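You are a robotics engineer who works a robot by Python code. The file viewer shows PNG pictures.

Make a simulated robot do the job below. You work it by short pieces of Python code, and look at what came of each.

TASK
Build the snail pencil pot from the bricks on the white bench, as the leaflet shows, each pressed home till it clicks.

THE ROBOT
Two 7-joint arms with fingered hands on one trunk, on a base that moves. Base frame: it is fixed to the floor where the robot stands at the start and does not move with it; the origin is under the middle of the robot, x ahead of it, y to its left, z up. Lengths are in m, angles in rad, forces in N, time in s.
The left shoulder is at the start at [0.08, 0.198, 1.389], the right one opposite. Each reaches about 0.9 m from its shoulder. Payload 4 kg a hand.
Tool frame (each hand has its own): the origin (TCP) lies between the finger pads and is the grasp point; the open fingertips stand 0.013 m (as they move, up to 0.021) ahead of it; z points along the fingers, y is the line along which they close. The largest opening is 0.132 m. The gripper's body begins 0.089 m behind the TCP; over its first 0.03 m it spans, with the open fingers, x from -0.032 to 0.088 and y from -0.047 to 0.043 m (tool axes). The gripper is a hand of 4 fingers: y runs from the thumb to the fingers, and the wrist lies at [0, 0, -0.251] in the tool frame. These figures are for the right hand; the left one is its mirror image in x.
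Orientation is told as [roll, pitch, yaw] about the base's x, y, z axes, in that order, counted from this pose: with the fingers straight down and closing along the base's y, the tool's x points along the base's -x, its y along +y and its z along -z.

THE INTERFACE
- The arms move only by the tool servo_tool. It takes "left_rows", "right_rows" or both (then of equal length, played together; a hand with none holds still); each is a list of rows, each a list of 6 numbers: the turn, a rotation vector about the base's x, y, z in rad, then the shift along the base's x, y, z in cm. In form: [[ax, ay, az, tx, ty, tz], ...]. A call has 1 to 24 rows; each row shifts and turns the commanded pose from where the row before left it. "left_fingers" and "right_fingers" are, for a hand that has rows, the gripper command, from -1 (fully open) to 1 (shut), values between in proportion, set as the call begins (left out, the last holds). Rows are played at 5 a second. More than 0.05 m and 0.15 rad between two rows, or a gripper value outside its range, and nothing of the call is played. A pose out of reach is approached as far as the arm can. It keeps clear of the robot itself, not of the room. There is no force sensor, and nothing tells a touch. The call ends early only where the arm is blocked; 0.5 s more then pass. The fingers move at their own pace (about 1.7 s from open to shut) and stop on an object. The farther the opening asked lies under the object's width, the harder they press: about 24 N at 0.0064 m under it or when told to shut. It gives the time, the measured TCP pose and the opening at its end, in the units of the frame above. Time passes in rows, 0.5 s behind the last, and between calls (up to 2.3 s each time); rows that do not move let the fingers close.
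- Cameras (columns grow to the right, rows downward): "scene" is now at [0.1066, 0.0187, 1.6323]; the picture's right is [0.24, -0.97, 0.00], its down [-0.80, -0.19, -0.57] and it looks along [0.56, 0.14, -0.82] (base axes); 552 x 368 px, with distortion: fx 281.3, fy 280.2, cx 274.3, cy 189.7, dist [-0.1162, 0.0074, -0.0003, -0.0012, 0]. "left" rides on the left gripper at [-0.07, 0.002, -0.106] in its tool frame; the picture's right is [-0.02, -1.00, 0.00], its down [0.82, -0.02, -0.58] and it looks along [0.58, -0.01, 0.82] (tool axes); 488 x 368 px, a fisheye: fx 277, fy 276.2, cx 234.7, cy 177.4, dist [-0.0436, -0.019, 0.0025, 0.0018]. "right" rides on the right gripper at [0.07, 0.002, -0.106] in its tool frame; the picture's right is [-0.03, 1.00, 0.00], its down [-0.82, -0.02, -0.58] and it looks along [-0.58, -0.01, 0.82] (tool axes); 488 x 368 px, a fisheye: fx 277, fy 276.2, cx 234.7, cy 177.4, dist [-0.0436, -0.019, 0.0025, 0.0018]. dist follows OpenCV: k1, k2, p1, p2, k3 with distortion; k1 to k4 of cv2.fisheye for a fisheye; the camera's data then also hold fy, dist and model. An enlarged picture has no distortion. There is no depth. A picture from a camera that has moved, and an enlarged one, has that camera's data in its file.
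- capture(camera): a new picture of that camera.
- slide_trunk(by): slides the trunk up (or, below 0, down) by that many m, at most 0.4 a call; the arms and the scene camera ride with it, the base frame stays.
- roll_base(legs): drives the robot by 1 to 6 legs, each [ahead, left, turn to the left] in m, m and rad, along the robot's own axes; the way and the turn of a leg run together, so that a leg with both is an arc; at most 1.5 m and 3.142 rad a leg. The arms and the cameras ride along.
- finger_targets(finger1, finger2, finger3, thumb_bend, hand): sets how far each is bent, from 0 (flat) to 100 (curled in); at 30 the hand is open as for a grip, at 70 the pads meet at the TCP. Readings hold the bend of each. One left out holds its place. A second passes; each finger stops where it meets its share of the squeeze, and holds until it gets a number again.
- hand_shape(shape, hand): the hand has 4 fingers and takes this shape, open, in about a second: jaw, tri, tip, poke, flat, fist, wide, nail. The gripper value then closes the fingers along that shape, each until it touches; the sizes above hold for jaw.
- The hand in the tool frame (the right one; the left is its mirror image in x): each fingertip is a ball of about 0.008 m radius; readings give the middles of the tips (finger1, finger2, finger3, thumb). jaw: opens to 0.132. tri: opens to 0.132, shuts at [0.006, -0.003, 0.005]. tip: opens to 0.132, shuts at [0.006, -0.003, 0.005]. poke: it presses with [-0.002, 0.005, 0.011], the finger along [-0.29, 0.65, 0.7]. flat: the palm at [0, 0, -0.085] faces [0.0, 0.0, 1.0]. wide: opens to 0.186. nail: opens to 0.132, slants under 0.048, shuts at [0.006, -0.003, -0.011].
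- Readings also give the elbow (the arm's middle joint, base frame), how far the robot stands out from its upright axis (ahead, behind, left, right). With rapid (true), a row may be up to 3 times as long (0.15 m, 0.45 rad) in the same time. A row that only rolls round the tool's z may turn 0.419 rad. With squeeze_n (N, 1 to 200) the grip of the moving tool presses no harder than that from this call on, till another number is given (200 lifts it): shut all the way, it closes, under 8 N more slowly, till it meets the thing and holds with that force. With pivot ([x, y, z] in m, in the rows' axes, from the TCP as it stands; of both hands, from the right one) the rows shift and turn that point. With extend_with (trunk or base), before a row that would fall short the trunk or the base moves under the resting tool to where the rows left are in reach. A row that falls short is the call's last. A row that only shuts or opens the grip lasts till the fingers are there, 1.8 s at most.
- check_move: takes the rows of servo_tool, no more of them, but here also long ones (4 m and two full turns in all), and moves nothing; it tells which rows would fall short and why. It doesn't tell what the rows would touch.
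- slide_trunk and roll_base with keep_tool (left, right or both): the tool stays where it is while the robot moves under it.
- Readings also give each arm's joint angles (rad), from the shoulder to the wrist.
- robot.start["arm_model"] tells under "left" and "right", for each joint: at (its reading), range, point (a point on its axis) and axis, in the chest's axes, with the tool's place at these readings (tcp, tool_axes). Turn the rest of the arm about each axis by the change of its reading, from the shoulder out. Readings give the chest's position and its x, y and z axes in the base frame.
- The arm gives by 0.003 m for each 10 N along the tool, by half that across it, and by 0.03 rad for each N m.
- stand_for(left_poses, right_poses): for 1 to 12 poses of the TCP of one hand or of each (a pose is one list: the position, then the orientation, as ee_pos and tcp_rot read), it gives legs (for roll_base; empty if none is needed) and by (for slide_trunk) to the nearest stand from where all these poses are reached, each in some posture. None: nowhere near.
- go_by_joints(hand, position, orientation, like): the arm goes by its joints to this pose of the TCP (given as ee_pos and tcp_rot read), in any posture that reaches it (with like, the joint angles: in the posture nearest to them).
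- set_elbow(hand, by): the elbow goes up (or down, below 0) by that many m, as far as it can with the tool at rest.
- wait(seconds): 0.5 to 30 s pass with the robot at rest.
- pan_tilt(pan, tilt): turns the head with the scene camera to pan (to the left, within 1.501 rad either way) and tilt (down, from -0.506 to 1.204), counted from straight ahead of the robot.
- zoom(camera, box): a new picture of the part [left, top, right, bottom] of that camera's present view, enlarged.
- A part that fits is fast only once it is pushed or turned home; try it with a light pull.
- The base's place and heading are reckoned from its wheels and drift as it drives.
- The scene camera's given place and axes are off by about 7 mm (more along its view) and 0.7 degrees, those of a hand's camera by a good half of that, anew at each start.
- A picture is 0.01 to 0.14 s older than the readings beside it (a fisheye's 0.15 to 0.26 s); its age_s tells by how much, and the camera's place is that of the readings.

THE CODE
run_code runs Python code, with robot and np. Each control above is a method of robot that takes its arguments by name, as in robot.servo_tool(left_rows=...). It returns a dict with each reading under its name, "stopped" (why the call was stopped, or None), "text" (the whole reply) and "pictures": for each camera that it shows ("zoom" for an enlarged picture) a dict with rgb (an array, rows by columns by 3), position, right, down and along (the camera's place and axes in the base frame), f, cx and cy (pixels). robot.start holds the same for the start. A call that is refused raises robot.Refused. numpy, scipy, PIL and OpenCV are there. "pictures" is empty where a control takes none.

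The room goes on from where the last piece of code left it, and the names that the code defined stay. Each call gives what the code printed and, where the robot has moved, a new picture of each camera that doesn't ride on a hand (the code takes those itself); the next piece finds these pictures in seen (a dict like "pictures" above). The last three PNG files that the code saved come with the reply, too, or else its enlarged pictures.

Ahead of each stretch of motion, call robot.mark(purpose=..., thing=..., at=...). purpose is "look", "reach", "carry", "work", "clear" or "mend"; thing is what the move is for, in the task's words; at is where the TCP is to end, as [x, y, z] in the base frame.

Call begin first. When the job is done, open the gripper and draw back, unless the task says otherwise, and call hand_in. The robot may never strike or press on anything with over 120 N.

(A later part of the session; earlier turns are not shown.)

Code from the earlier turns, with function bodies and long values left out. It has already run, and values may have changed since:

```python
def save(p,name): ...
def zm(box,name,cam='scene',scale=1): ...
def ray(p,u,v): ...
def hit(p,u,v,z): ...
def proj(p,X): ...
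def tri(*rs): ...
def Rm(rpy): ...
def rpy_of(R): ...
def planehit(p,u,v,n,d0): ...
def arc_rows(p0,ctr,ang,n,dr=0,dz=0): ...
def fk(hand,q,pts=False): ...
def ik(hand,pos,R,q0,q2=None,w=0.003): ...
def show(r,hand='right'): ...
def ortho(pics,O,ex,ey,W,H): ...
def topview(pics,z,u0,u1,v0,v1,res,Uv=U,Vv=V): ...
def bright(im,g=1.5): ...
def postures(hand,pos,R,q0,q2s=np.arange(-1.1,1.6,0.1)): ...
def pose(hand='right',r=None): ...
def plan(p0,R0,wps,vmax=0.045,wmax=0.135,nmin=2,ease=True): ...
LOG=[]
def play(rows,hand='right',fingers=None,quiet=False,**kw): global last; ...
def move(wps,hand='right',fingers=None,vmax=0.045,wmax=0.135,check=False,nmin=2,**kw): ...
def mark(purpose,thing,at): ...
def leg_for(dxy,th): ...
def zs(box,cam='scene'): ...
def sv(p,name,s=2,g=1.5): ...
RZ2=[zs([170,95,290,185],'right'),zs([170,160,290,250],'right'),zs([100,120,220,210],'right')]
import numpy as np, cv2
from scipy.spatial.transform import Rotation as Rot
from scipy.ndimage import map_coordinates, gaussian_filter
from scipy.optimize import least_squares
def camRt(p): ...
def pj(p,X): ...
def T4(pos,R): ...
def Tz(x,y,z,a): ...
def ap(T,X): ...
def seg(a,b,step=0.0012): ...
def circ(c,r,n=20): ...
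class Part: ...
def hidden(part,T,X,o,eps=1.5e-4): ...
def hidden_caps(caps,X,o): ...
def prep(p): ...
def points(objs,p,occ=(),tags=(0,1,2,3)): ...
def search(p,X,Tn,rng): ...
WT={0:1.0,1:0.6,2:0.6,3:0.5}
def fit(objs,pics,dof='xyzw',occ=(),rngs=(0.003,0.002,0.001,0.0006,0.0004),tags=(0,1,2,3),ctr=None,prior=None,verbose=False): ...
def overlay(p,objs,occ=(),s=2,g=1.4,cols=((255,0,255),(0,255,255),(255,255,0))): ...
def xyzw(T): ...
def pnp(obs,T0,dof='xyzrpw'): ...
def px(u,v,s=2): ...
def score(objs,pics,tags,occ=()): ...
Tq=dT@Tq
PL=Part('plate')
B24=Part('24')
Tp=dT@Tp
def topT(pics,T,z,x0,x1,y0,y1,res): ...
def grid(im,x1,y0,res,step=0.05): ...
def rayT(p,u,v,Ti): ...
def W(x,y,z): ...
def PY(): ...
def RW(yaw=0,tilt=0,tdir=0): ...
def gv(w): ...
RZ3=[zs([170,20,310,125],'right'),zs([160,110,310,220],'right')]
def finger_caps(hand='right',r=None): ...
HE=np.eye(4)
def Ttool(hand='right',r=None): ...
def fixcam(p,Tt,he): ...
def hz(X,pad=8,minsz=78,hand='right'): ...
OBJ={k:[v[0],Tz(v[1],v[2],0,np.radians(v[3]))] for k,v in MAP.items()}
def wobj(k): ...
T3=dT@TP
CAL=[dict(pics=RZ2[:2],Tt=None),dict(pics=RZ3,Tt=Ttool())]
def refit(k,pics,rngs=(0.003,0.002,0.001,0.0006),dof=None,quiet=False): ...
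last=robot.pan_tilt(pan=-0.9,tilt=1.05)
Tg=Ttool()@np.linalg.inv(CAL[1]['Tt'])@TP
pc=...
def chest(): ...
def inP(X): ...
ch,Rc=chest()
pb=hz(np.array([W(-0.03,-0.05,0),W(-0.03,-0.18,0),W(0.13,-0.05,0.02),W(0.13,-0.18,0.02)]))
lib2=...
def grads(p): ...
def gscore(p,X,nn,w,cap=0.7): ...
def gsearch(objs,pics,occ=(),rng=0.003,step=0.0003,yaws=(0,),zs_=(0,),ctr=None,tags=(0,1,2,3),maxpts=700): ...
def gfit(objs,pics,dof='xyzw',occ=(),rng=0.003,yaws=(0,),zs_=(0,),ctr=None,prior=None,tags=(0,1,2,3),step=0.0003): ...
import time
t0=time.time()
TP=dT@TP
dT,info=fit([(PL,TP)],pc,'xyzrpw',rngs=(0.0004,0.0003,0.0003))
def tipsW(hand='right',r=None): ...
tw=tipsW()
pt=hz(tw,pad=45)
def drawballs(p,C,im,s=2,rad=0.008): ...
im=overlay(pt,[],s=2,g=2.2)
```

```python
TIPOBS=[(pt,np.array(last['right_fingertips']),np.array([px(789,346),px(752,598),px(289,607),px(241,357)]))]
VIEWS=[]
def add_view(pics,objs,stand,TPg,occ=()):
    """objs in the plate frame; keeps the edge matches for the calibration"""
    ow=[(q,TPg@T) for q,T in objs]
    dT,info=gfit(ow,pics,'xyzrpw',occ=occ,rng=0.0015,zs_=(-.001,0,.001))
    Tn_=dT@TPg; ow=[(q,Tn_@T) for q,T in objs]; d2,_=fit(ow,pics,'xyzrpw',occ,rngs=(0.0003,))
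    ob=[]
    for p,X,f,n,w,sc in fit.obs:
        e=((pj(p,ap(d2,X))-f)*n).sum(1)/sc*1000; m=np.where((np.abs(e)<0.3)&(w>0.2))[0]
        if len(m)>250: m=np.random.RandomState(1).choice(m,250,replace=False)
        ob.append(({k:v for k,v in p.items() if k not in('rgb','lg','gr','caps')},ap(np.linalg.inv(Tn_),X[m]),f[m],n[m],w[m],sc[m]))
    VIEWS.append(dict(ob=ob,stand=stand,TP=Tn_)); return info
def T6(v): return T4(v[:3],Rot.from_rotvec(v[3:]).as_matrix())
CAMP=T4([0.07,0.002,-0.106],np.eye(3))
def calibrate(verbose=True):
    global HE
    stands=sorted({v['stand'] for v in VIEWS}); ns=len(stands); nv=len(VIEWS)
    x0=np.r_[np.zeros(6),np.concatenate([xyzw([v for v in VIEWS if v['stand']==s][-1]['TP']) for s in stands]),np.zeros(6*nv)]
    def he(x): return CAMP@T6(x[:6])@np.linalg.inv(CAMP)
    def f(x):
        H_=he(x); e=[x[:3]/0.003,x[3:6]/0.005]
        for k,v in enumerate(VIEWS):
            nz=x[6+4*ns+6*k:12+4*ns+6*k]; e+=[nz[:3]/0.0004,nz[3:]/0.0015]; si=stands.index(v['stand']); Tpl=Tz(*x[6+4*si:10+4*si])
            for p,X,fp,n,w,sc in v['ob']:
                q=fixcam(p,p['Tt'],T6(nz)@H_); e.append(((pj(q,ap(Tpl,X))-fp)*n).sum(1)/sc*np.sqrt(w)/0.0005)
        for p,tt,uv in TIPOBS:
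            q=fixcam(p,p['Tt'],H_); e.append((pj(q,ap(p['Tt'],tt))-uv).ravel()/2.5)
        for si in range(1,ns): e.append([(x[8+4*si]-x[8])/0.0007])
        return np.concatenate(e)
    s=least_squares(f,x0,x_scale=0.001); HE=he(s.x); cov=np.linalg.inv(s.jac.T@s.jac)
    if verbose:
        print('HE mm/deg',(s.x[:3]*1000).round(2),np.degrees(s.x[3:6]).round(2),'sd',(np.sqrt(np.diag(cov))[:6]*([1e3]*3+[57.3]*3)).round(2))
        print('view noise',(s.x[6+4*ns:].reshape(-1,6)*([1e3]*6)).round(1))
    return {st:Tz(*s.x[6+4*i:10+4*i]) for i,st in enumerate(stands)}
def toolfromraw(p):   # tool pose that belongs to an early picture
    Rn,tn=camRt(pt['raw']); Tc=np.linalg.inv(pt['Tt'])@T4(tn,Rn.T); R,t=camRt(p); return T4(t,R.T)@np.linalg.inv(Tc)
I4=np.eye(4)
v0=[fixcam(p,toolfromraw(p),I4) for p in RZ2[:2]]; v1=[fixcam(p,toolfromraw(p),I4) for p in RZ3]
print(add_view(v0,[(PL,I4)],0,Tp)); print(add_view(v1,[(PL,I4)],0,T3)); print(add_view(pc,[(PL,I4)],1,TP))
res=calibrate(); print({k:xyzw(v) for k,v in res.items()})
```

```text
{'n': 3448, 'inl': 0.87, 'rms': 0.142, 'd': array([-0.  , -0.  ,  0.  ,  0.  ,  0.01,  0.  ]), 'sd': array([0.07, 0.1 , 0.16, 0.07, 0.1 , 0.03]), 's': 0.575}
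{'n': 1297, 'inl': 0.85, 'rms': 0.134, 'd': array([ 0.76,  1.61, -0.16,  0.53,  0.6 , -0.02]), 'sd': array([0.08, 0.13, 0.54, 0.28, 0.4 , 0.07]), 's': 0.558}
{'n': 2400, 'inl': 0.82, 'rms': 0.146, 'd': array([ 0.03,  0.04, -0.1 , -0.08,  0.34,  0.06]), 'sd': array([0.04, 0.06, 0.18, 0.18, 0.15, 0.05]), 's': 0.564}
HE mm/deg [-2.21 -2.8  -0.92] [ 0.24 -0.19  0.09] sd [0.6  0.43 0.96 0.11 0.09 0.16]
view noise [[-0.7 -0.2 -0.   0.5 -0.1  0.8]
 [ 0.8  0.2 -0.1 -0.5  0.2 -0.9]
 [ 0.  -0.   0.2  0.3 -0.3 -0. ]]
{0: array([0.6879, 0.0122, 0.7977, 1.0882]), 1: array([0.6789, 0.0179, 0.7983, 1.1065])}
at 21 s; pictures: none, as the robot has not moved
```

```python
TP=res[1].copy()
def corners(q,T,m=0.0):
    if q.round: a_=b_=0.008
    else: a_,b_=q.a,q.b
    return ap(T,np.array([[x*(a_+m),y*(b_+m),z] for x in(-1,1) for y in(-1,1) for z in(0,q.h+0.004)]))
def oyaw(k): return xyzw(OBJ[k][1])[3]
def opos(k): return OBJ[k][1][:3,3].copy()
def look_part(k,rng=0.004,dof=None,name='z1.png',yaws=(-3,-1.5,0,1.5,3)):
    q,T=wobj(k); p=hz(corners(q,T),pad=14); dof=dof or ('xy' if q.round else 'xyw')
    occ=[wobj(j) for j in OBJ if j!=k and np.linalg.norm(OBJ[j][1][:3,3]-OBJ[k][1][:3,3])<0.1]
    dT,info=gfit([(q,T)],[p],dof,occ,rng=rng,yaws=(0,) if q.round else np.radians(yaws))
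    OBJ[k][1]=np.linalg.inv(TP)@dT@T; print(k,info,(xyzw(OBJ[k][1])*[1,1,1,57.3]).round(4))
    d2,i2=fit([wobj(k)],[p],'xyz' if q.round else 'xyzrpw',occ,rngs=(0.0006,0.0004,0.0003)); print('  free',i2)
    save(overlay(p,[wobj(k)],occ,g=1.7),name); return p
o=opos('blue1'); hv=W(o[0],o[1],0.054)
rows=move([(W(o[0]+0.01,o[1]+0.007,0.068),RW(oyaw('blue1'))),(hv,RW(oyaw('blue1')))],check=True)
mark('reach','blue brick',hv); play(rows)
p=look_part('blue1')
```

```text
4 every row is in reach
right fingertips at the last pose, as now bent (base frame): [[0.72, -0.066, 0.847], [0.734, -0.033, 0.847], [0.793, -0.056, 0.847], [0.78, -0.09, 0.847]]
t 22.5 pos [0.7574, -0.0615, 0.8528] rot [0.0, -0.004, 1.192] open 0.0483 q [1.253, -0.766, 1.021, 1.401, 2.464, 2.033, 0.257] elbow [0.4971, -0.2218, 1.1132] chest [0.3562, -0.3282, 1.3881] stopped None
blue1 {'n': 444, 'inl': 0.9, 'rms': 0.14, 'd': array([3.94, 3.84, 0.  , 0.  , 0.  , 1.34]), 'sd': array([0.33, 0.16, 0.64]), 's': 0.079} [-0.0314 -0.107   0.      6.3045]
  free {'n': 444, 'inl': 0.9, 'rms': 0.151, 'd': array([-0.58, -0.1 ,  0.43,  0.13,  1.4 ,  0.43]), 'sd': array([0.84, 0.91, 1.3 , 1.55, 2.29, 0.96])}
at 23 s; pictures: scene, z1.png
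```

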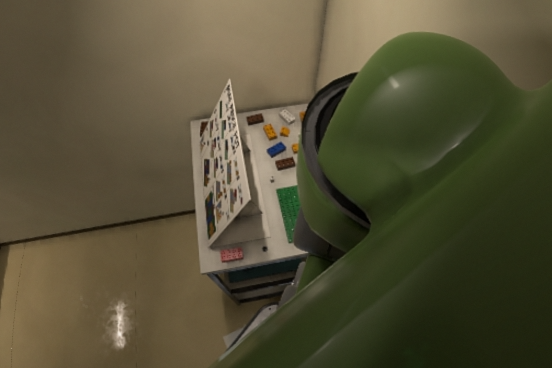

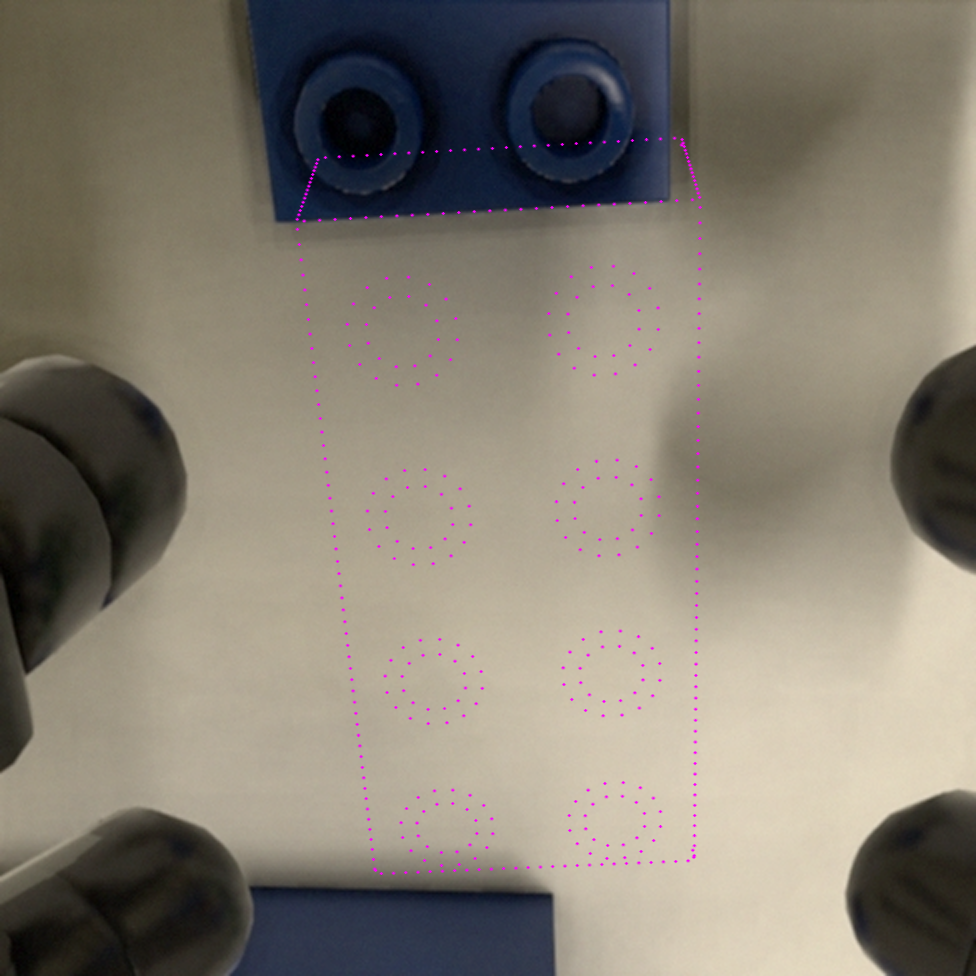

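```python
F=robot.capture(camera='right')['pictures']['right']; sv(F,'r.png',2.5,1.5); print({k:v for k,v in F.items() if k!='rgb'})
pw=fixcam(zs([60,0,420,330],'right'),Ttool(),HE); save(overlay(pw,[wobj(k) for k in OBJ]+[(PL,TP)]),'z1.png'); print(inP(pose()[0]))
```

```text
{'position': array([ 0.7291, -0.125 ,  0.9597]), 'right': array([-0.9184,  0.3956,  0.0004]), 'down': array([0.3224, 0.7478, 0.5805]), 'along': array([ 0.2293,  0.5332, -0.8143]), 'f': 277.0, 'cx': 234.7, 'cy': 177.4, 'fy': 276.2, 'dist': array([-0.0436, -0.019 ,  0.0025,  0.0018]), 'model': 'fisheye', 'age_s': 0.189}
[-0.0359 -0.1057  0.0545]
at 23 s; pictures: r.png, z1.png
```

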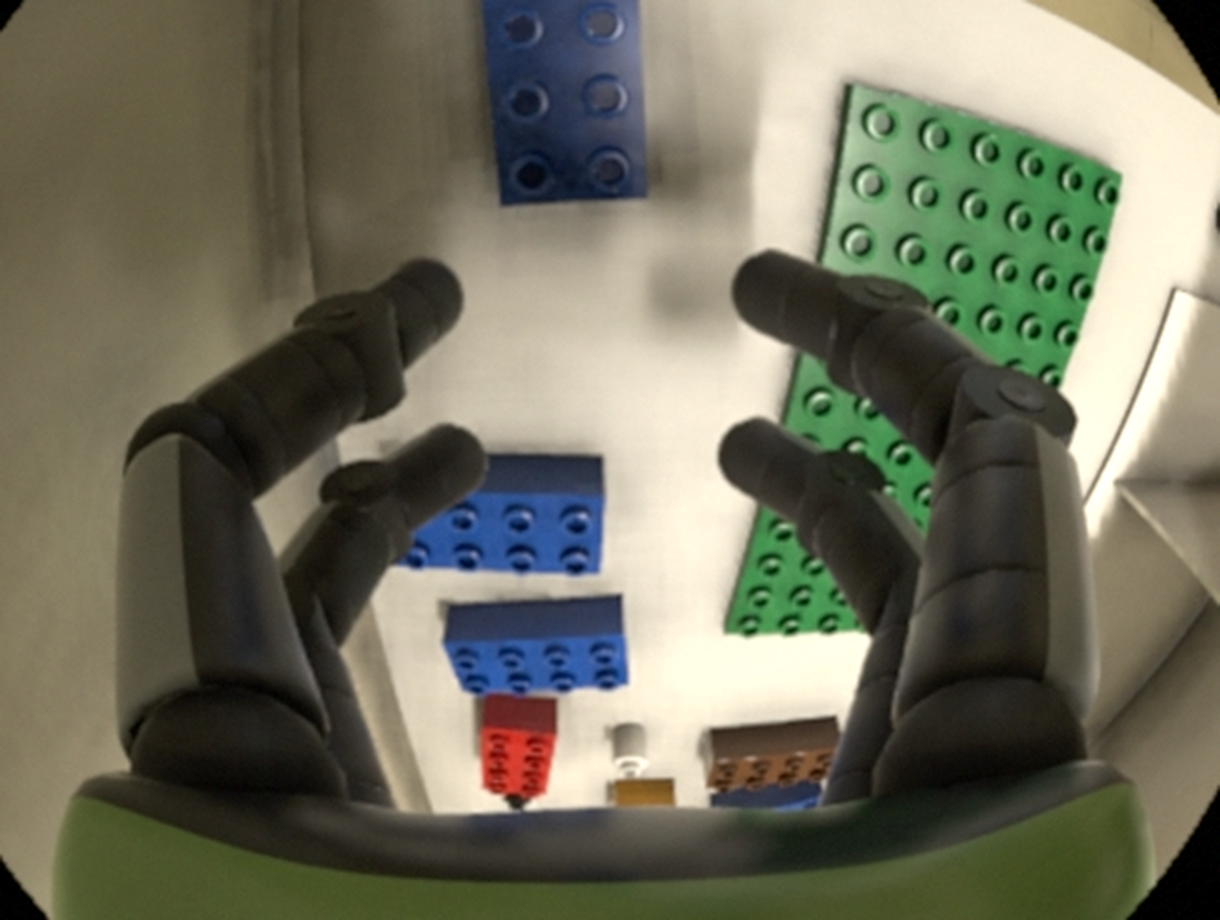

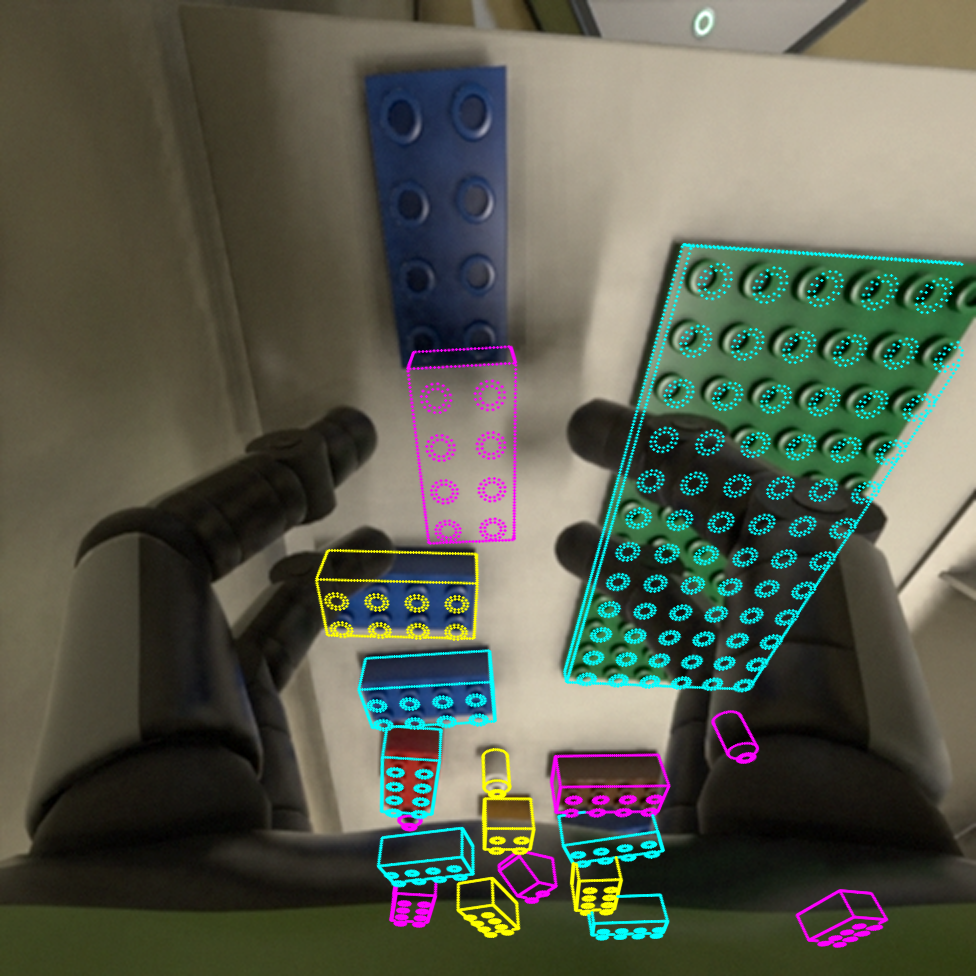

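```python
print(np.array(LOG[-1][1]))
c1=inP(hit(pw,403/2,367/2,TP[2,3]+0.0192)); c2=inP(hit(pw,506/2,66/2,TP[2,3]+0.0192)); c3=inP(hit(pw,366/2,75/2,TP[2,3]+0.0192)); print(c1,c2,c3)
c=(c1+c2)/2; OBJ['blue1'][1]=Tz(c[0],c[1],0,np.arctan2(*(c1-c3)[[1,0]]))
p=look_part('blue1')
pv=[hz(np.array([W(-0.1,0.055,0),W(-0.1,-0.055,0),W(-0.04,0.055,0),W(-0.04,-0.055,0)])),hz(np.array([W(0.1,0.0,0),W(0.1,-0.055,0),W(0.0,0.0,0),W(0.0,-0.055,0)]))]
dT,info=gfit([(PL,TP)],pv,'xyzw'); print(info)
print(add_view(pv,[(PL,I4)],1,dT@TP)); res=calibrate(); print(xyzw(res[1]),xyzw(TP))
o=opos('blue1'); rows=move([(W(o[0],o[1],0.05),RW(oyaw('blue1'))),(W(o[0],o[1],0.0195),RW(oyaw('blue1')))],check=True)
```

```text
[[-0.0008 -0.0008  0.0163  0.5056 -2.1817 -0.1888]
 [-0.0016 -0.0015  0.0326  0.8108 -3.7856 -1.2671]
 [-0.0015 -0.0014  0.0303  0.5683 -3.146  -1.927 ]
 [ 0.      0.      0.      0.1474 -1.0156 -1.2488]]
[-0.0616 -0.1274  0.0192] [-0.1267 -0.104   0.0192] [-0.1236 -0.1344  0.0192]
blue1 {'n': 274, 'inl': 0.85, 'rms': 0.154, 'd': array([ 0.38, -0.65,  0.  ,  0.  ,  0.  , -0.03]), 'sd': array([0.1 , 0.1 , 0.31]), 's': 0.375} [-0.0946 -0.1164  0.      6.3673]
  free {'n': 275, 'inl': 0.88, 'rms': 0.13, 'd': array([ 0.07,  0.27, -1.25, -0.43, -0.12, -0.04]), 'sd': array([0.5 , 0.44, 0.77, 1.25, 1.51, 0.29])}
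{'n': 1151, 'inl': 0.5, 'rms': 0.156, 'd': array([ 3.01, -3.16, -0.29,  0.  ,  0.  , -0.08]), 'sd': array([0.11, 0.1 , 0.19, 0.07]), 's': 0.463}
{'n': 1134, 'inl': 0.6, 'rms': 0.154, 'd': array([-0.37,  0.39, -0.35, -1.14, -0.56,  0.22]), 'sd': array([0.14, 0.17, 0.23, 0.23, 0.17, 0.09]), 's': 0.496}
HE mm/deg [-2.08 -3.37 -0.4 ] [ 0.08 -0.38 -0.08] sd [0.59 0.4  0.95 0.09 0.07 0.14]
view noise [[-0.7 -0.5  0.1  1.6  1.5  1.1]
 [ 0.7  0.5 -0.2 -0.6  0.6 -0.6]
 [ 0.6 -1.3  0.3  2.1  0.9 -0.4]
 [-0.7  1.2 -0.2 -3.  -3.4 -0.5]]
[0.6801 0.017  0.798  1.11  ] [0.6789 0.0179 0.7983 1.1065]
3 every row is in reach
right fingertips at the last pose, as now bent (base frame): [[0.704, -0.124, 0.812], [0.716, -0.091, 0.812], [0.776, -0.113, 0.812], [0.764, -0.147, 0.812]]
at 23 s; pictures: scene, z1.png
```

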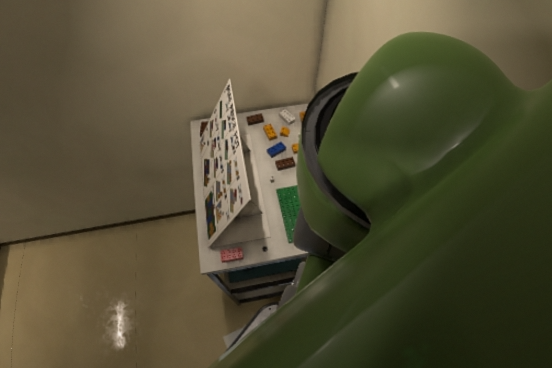

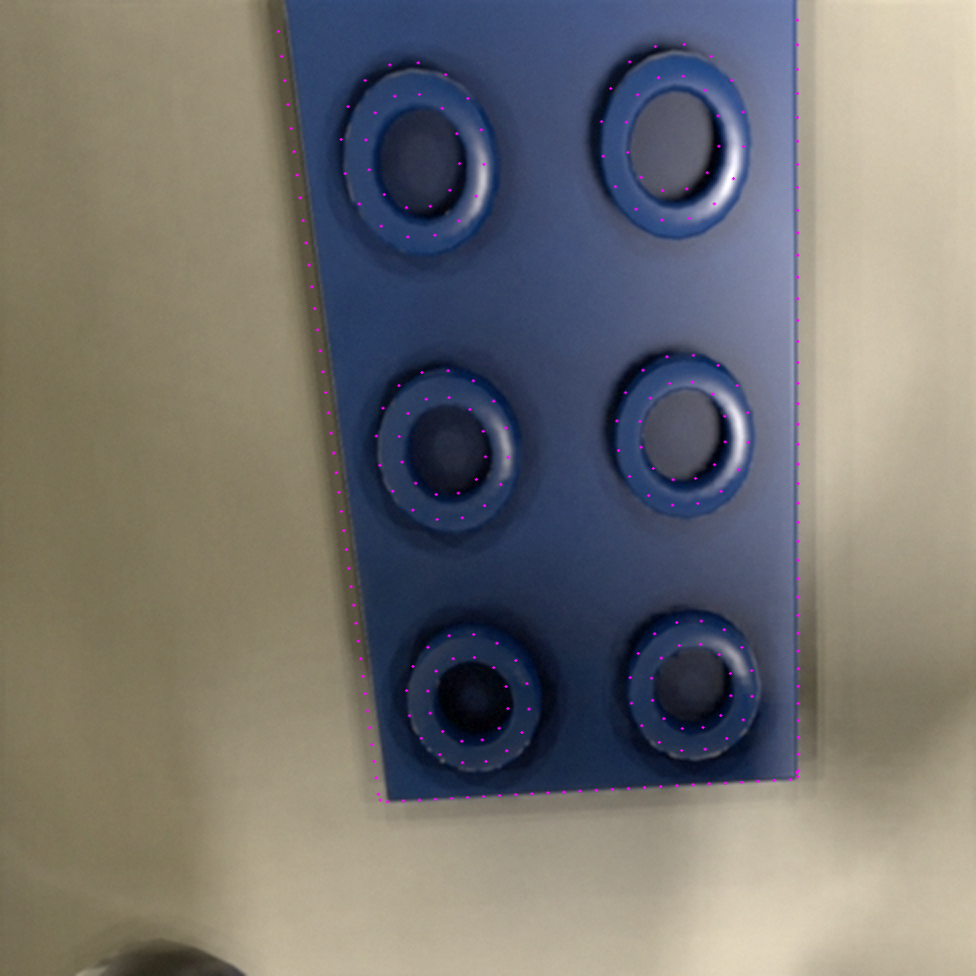

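```python
save(overlay(pv[0],[(PL,dT@TP)]),'z1.png'); save(overlay(pv[1],[(PL,dT@TP)]),'z2.png')
for k in ['blue2','blue3','brown1','round1','red1']:
    q,T=wobj(k); p=hz(corners(q,T),pad=14); d_,info=gfit([(q,T)],[p],'xy' if q.round else 'xyw',rng=0.005,yaws=np.radians([-2,0,2])); print(k,info, TP[:3,:3].T@info['d'][:3])
p=hz(corners(*wobj('blue2')),pad=25); save(overlay(p,[wobj('blue2'),wobj('blue3')]),'z3.png')
```

```text
blue2 {'n': 283, 'inl': 0.74, 'rms': 0.125, 'd': array([-1.41, -2.93,  0.  ,  0.  ,  0.  ,  0.18]), 'sd': array([0.1 , 0.15, 0.39]), 's': 0.468} [-3.2512 -0.0514  0.    ]
blue3 {'n': 484, 'inl': 0.78, 'rms': 0.129, 'd': array([-1.98, -3.61,  0.  ,  0.  ,  0.  ,  0.51]), 'sd': array([0.09, 0.11, 0.28]), 's': 0.452} [-4.1145  0.1537  0.    ]
brown1 {'n': 381, 'inl': 0.74, 'rms': 0.136, 'd': array([-2.07, -5.61,  0.  ,  0.  ,  0.  ,  0.17]), 'sd': array([0.1 , 0.16, 0.34]), 's': 0.539} [-5.943  -0.6615  0.    ]
round1 {'n': 150, 'inl': 0.84, 'rms': 0.165, 'd': array([-2.52, -5.05,  0.  ,  0.  ,  0.  ,  2.  ]), 'sd': array([0.15, 0.29]), 's': 0.48} [-5.6438 -0.0084  0.    ]
red1 {'n': 432, 'inl': 0.78, 'rms': 0.153, 'd': array([-4.54, -3.83,  0.  ,  0.  ,  0.  ,  0.2 ]), 'sd': array([0.12, 0.16, 0.22]), 's': 0.504} [-5.4576  2.3441  0.    ]
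at 23 s; pictures: z1.png, z2.png, z3.png
```

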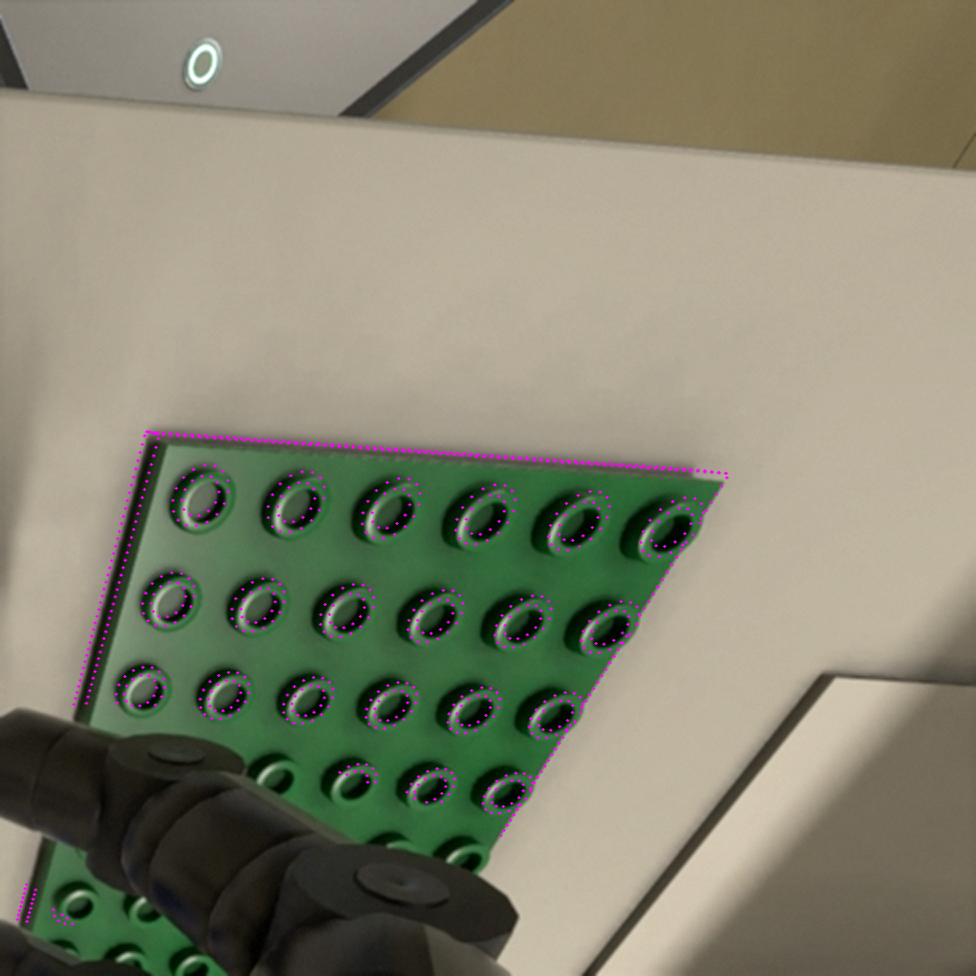

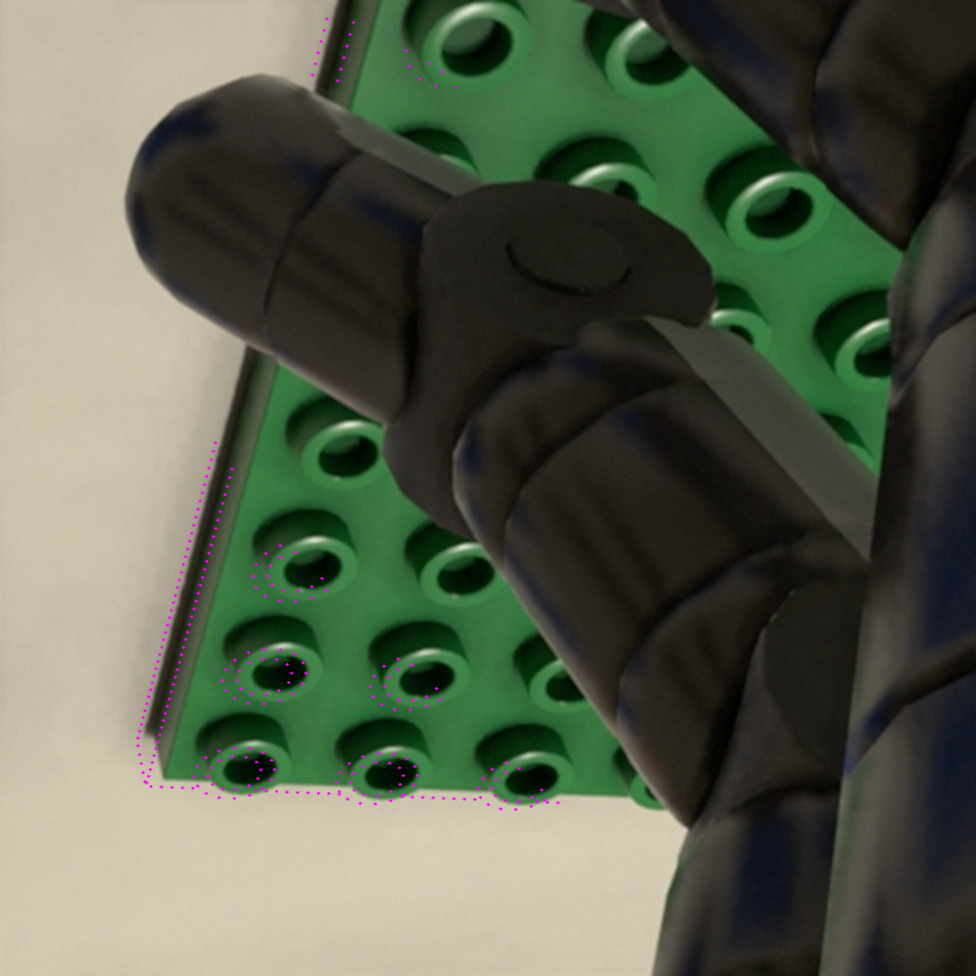

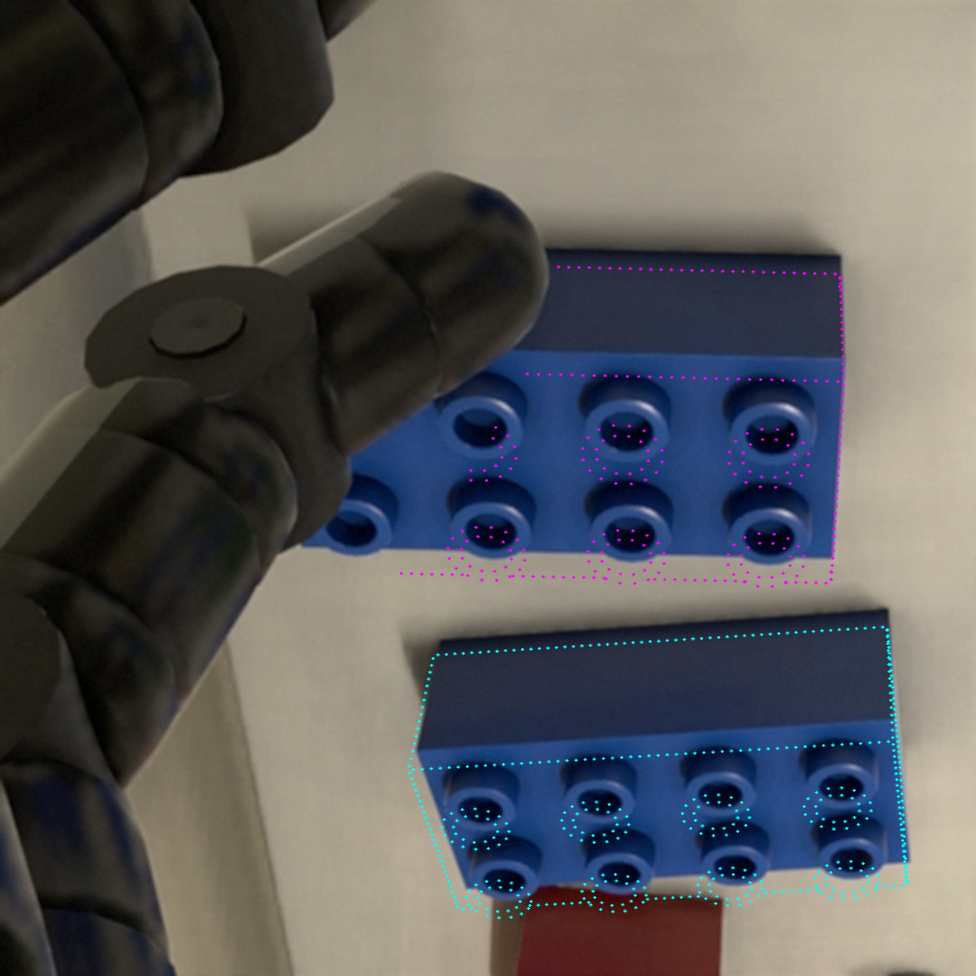

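```python
VIEWS.pop(); res=calibrate(False)
prev=last; last=robot.wait(seconds=0.5); show(last); show(prev)
pv=[hz(np.array([W(-0.1,0.055,0),W(-0.1,-0.055,0),W(-0.04,0.055,0),W(-0.04,-0.055,0)])),hz(np.array([W(0.1,0.0,0),W(0.1,-0.055,0),W(0.0,0.0,0),W(0.0,-0.055,0)]))]
dT,info=gfit([(PL,TP)],pv,'xyzw',zs_=np.arange(-4,2)*0.001); print(info)
save(overlay(pv[0],[(PL,dT@TP)]),'z2.png'); save(overlay(pv[1],[(PL,dT@TP)]),'z3.png')
for k in ['blue2','blue3','brown1']:
    q,T=wobj(k); p=hz(corners(q,T),pad=14); d_,info=gfit([(q,T)],[p],'xyw',rng=0.005,yaws=np.radians([-2,0,2])); print(k,info, TP[:3,:3].T@info['d'][:3])
p=look_part('blue1')
```

```text
t 23.0 pos [0.7573, -0.0614, 0.8531] rot [-0.004, -0.002, 1.189] open 0.0483 q [1.25, -0.766, 1.023, 1.403, 2.461, 2.033, 0.26] elbow [0.4971, -0.2218, 1.1132] chest [0.355, -0.3268, 1.3889] stopped None
t 22.5 pos [0.7574, -0.0615, 0.8528] rot [0.0, -0.004, 1.192] open 0.0483 q [1.253, -0.766, 1.021, 1.401, 2.464, 2.033, 0.257] elbow [0.4971, -0.2218, 1.1132] chest [0.3562, -0.3282, 1.3881] stopped None
{'n': 1127, 'inl': 0.71, 'rms': 0.155, 'd': array([ 1.63,  0.94,  0.49,  0.  ,  0.  , -0.14]), 'sd': array([0.07, 0.09, 0.14, 0.04]), 's': 0.535}
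blue2 {'n': 294, 'inl': 0.98, 'rms': 0.137, 'd': array([-0.21,  0.85,  0.  ,  0.  ,  0.  ,  0.01]), 'sd': array([0.09, 0.13, 0.34]), 's': 0.602} [0.666  0.5684 0.    ]
blue3 {'n': 484, 'inl': 0.92, 'rms': 0.143, 'd': array([-0.19,  1.07,  0.  ,  0.  ,  0.  ,  0.41]), 'sd': array([0.07, 0.1 , 0.25]), 's': 0.595} [0.8716 0.6491 0.    ]
brown1 {'n': 379, 'inl': 0.6, 'rms': 0.112, 'd': array([-0.07,  0.79,  0.  ,  0.  ,  0.  , -0.03]), 'sd': array([0.09, 0.16, 0.31]), 's': 0.555} [0.675  0.4164 0.    ]
blue1 {'n': 278, 'inl': 0.92, 'rms': 0.132, 'd': array([ 0.28,  2.62,  0.  ,  0.  ,  0.  , -0.04]), 'sd': array([0.08, 0.09, 0.26]), 's': 0.467} [-0.0921 -0.1154  0.      6.323 ]
  free {'n': 278, 'inl': 0.88, 'rms': 0.124, 'd': array([-0.26,  0.12, -0.33, -0.12,  1.01,  0.08]), 'sd': array([0.51, 0.4 , 0.72, 1.2 , 1.54, 0.26])}
at 23 s; pictures: scene, z2.png, z3.png, z1.png
```

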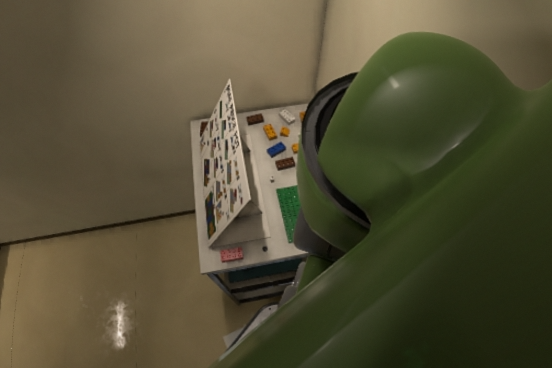

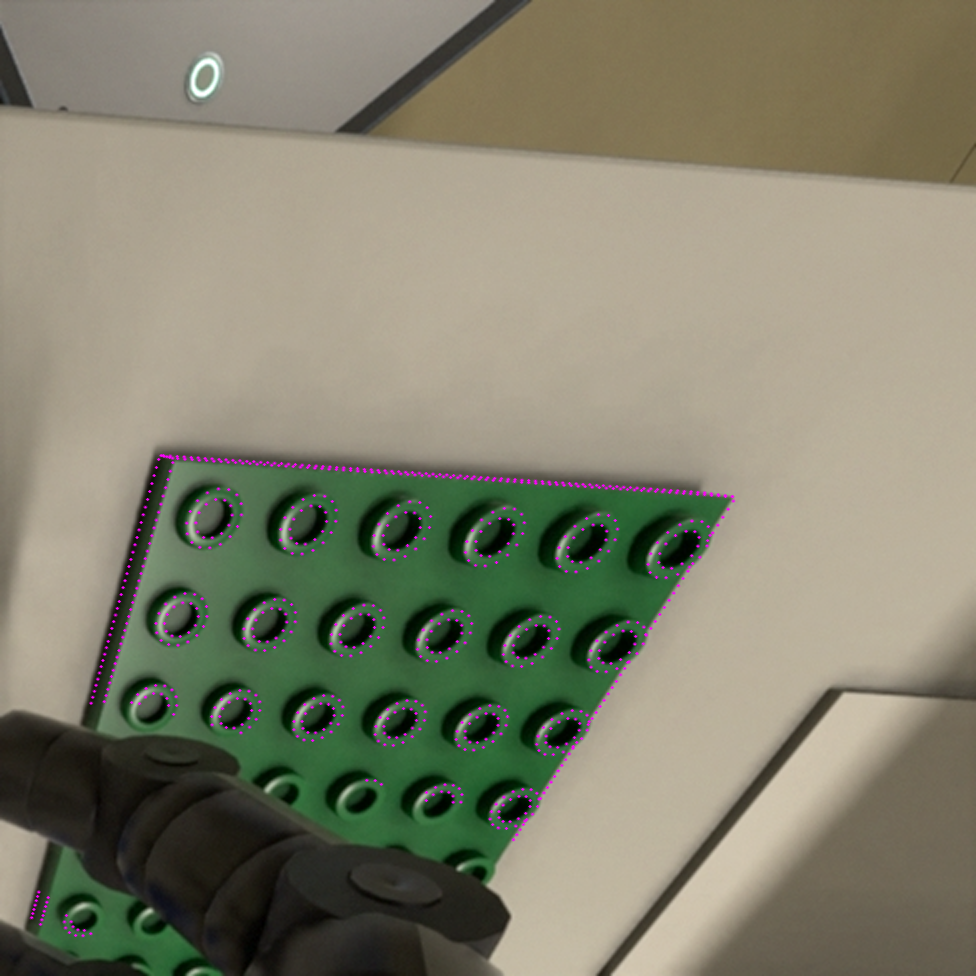

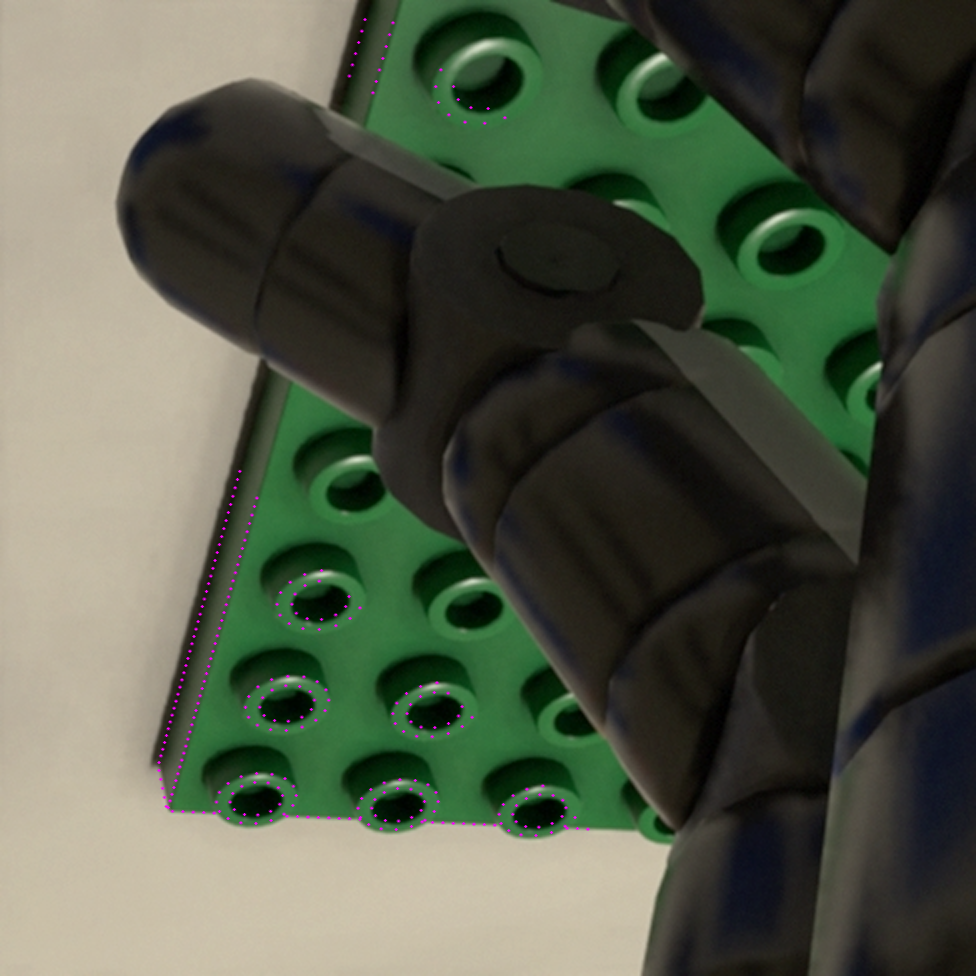

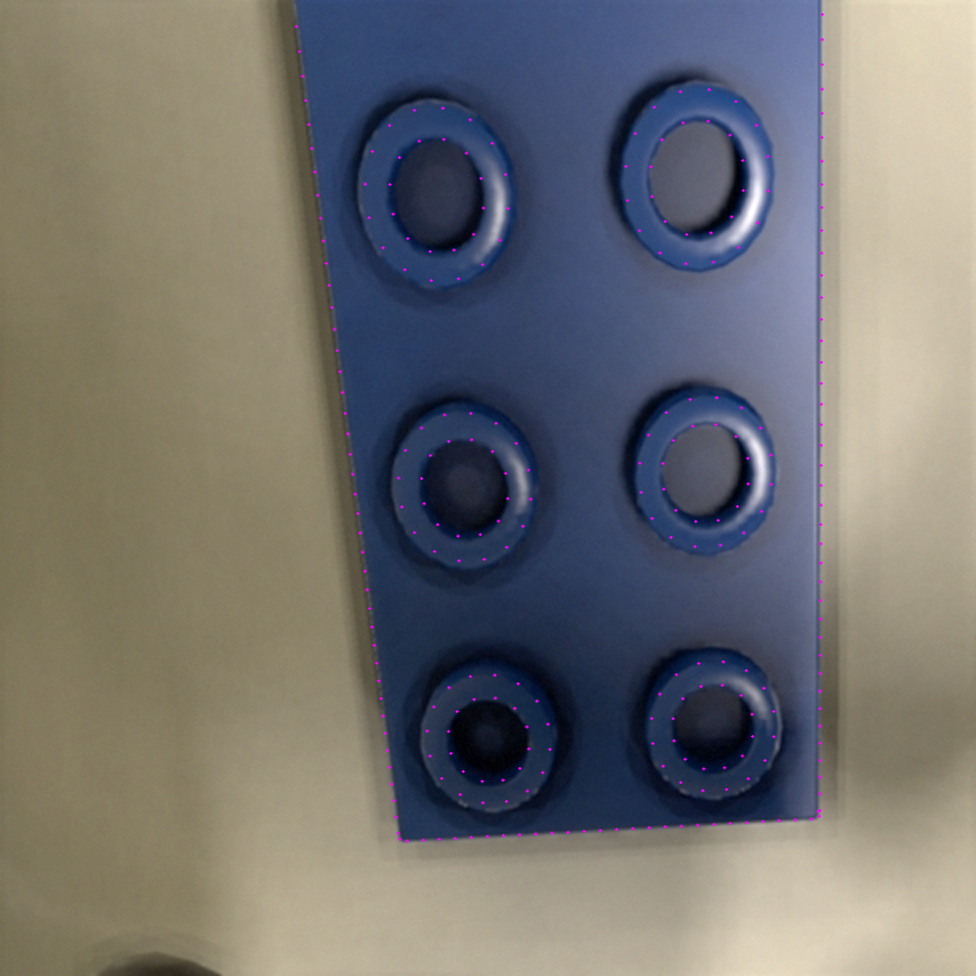

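```python
lib3=r'''
STUD=dict(R=0.00385,r=0.00095,z=0.0035)
def points(objs,p,occ=(),tags=(0,1,2,3)):
    o=np.array(p['position']); Xs=[];Ts=[];tg=[]
    for q,T in objs:
        m=np.isin(q.tag,(0,3)); ol=ap(np.linalg.inv(T),o[None])[0]; X=[q.X[m]];Tn=[q.Tn[m]];tag=[q.tag[m]]
        if q.round:
            r=q.cyls[0][2]; dd=np.hypot(*ol[:2])
            if dd>r*1.5:
                for sg in(-1,1):
                    a=np.arctan2(ol[1],ol[0])+sg*np.arccos(r/dd); x,t=seg([r*np.cos(a),r*np.sin(a),0],[r*np.cos(a),r*np.sin(a),q.h],0.0008); X.append(x);Tn.append(t);tag.append([0]*len(x))
        c,t=circ([0,0,0],STUD['R'],28 if q.round else 16); ns=len(q.studs)
        C=(q.studs[:,None,:]*[1,1,0]+[0,0,q.h+STUD['z']]+c[None]).reshape(-1,3); rad=np.tile(c/STUD['R'],(ns,1)); t=np.tile(t,(ns,1))
        n=np.cross(t,ol-C); n/=np.linalg.norm(n,axis=1,keepdims=True); n*=np.sign((n*rad).sum(1))[:,None]
        for sg,k in((1,1),(-1,2)):
            m=sg*n[:,2]>-0.25
            X.append((C+sg*STUD['r']*n)[m]);Tn.append(t[m]);tag.append([k]*m.sum())
        Xs.append(ap(T,np.vstack(X)));Ts.append(np.vstack(Tn)@T[:3,:3].T);tg.append(np.concatenate(tag))
    X=np.vstack(Xs);Tn=np.vstack(Ts);tag=np.concatenate(tg).astype(int)
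    uv=pj(p,X);H,W=p['rgb'].shape[:2]
    m=(uv[:,0]>6)&(uv[:,0]<W-7)&(uv[:,1]>6)&(uv[:,1]<H-7)&np.isin(tag,tags)&((X-o)@np.array(p['along'])>0.01)
    X,Tn,tag=X[m],Tn[m],tag[m]
    h=np.zeros(len(X),bool); st=np.isin(tag,(1,2))
    for q,T in list(objs)+list(occ):
        if any(q is q2 and T is T2 for q2,T2 in objs):
            h[~st]|=hidden(q,T,X[~st],o); h[st]|=hidden(q,T,X[st]+T[:3,2]*0.0012,o)
        else: h|=hidden(q,T,X,o)
    if 'caps' in p: h|=hidden_caps(p['caps'],X,o)
    return X[~h],Tn[~h],tag[~h]
'''
open('lib3.py','w').write(lib3); exec(lib3)
pb2=hz(corners(*wobj('blue2')),pad=25)
sets=[]
for ob,pics in [([(PL,Tp)],RZ2[:2]),([(PL,dT@TP)],pv),([wobj('blue1')],[p]),([(B24,Tq)],[RZ2[2]])]:
    d_,i_=fit(ob,pics,'xyzrpw',rngs=(0.0005,0.0003,0.0003),tags=(0,)); sets.append(([(q,d_@T) for q,T in ob],pics)); print(i_)
from scipy.optimize import minimize
def sc(v):
    STUD.update(R=v[0]/1000,r=v[1]/1000,z=v[2]/1000); return -sum(gsearch(o_,pc_,rng=0,step=1,tags=(1,2),maxpts=5000)[1] for o_,pc_ in sets)
s=minimize(sc,[3.85,0.95,3.5],method='Nelder-Mead',options=dict(xatol=0.01,fatol=1e-4,initial_simplex=[[3.85,.95,3.5],[3.7,.95,3.5],[3.85,.8,3.5],[3.85,.95,3.2]])); print(s.x,s.fun,sc(s.x))
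save(overlay(pv[1],sets[1][0]),'z2.png'); save(overlay(p,sets[2][0],g=1.8),'z1.png')
```

```text
{'n': 593, 'inl': 0.98, 'rms': 0.077, 'd': array([ 0.06,  0.08, -0.12,  0.02,  0.01, -0.01]), 'sd': array([0.08, 0.11, 0.19, 0.12, 0.2 , 0.04])}
{'n': 252, 'inl': 0.94, 'rms': 0.103, 'd': array([ 0.05,  0.21, -0.3 , -0.08, -0.21, -0.03]), 'sd': array([0.22, 0.18, 0.31, 0.36, 0.18, 0.11])}
{'n': 110, 'inl': 1.0, 'rms': 0.048, 'd': array([-0.08, -0.04, -0.52, -1.15,  0.61,  0.05]), 'sd': array([0.79, 0.59, 0.77, 2.78, 2.57, 0.29])}
{'n': 206, 'inl': 0.93, 'rms': 0.072, 'd': array([-0.45, -0.18,  0.52, -0.05,  0.27, -0.06]), 'sd': array([0.87, 0.43, 1.06, 0.39, 0.61, 0.25])}
[3.7589 0.7532 4.1774] -1.7779645622162086 -1.7779645622162086
at 23 s; pictures: z2.png, z1.png
```

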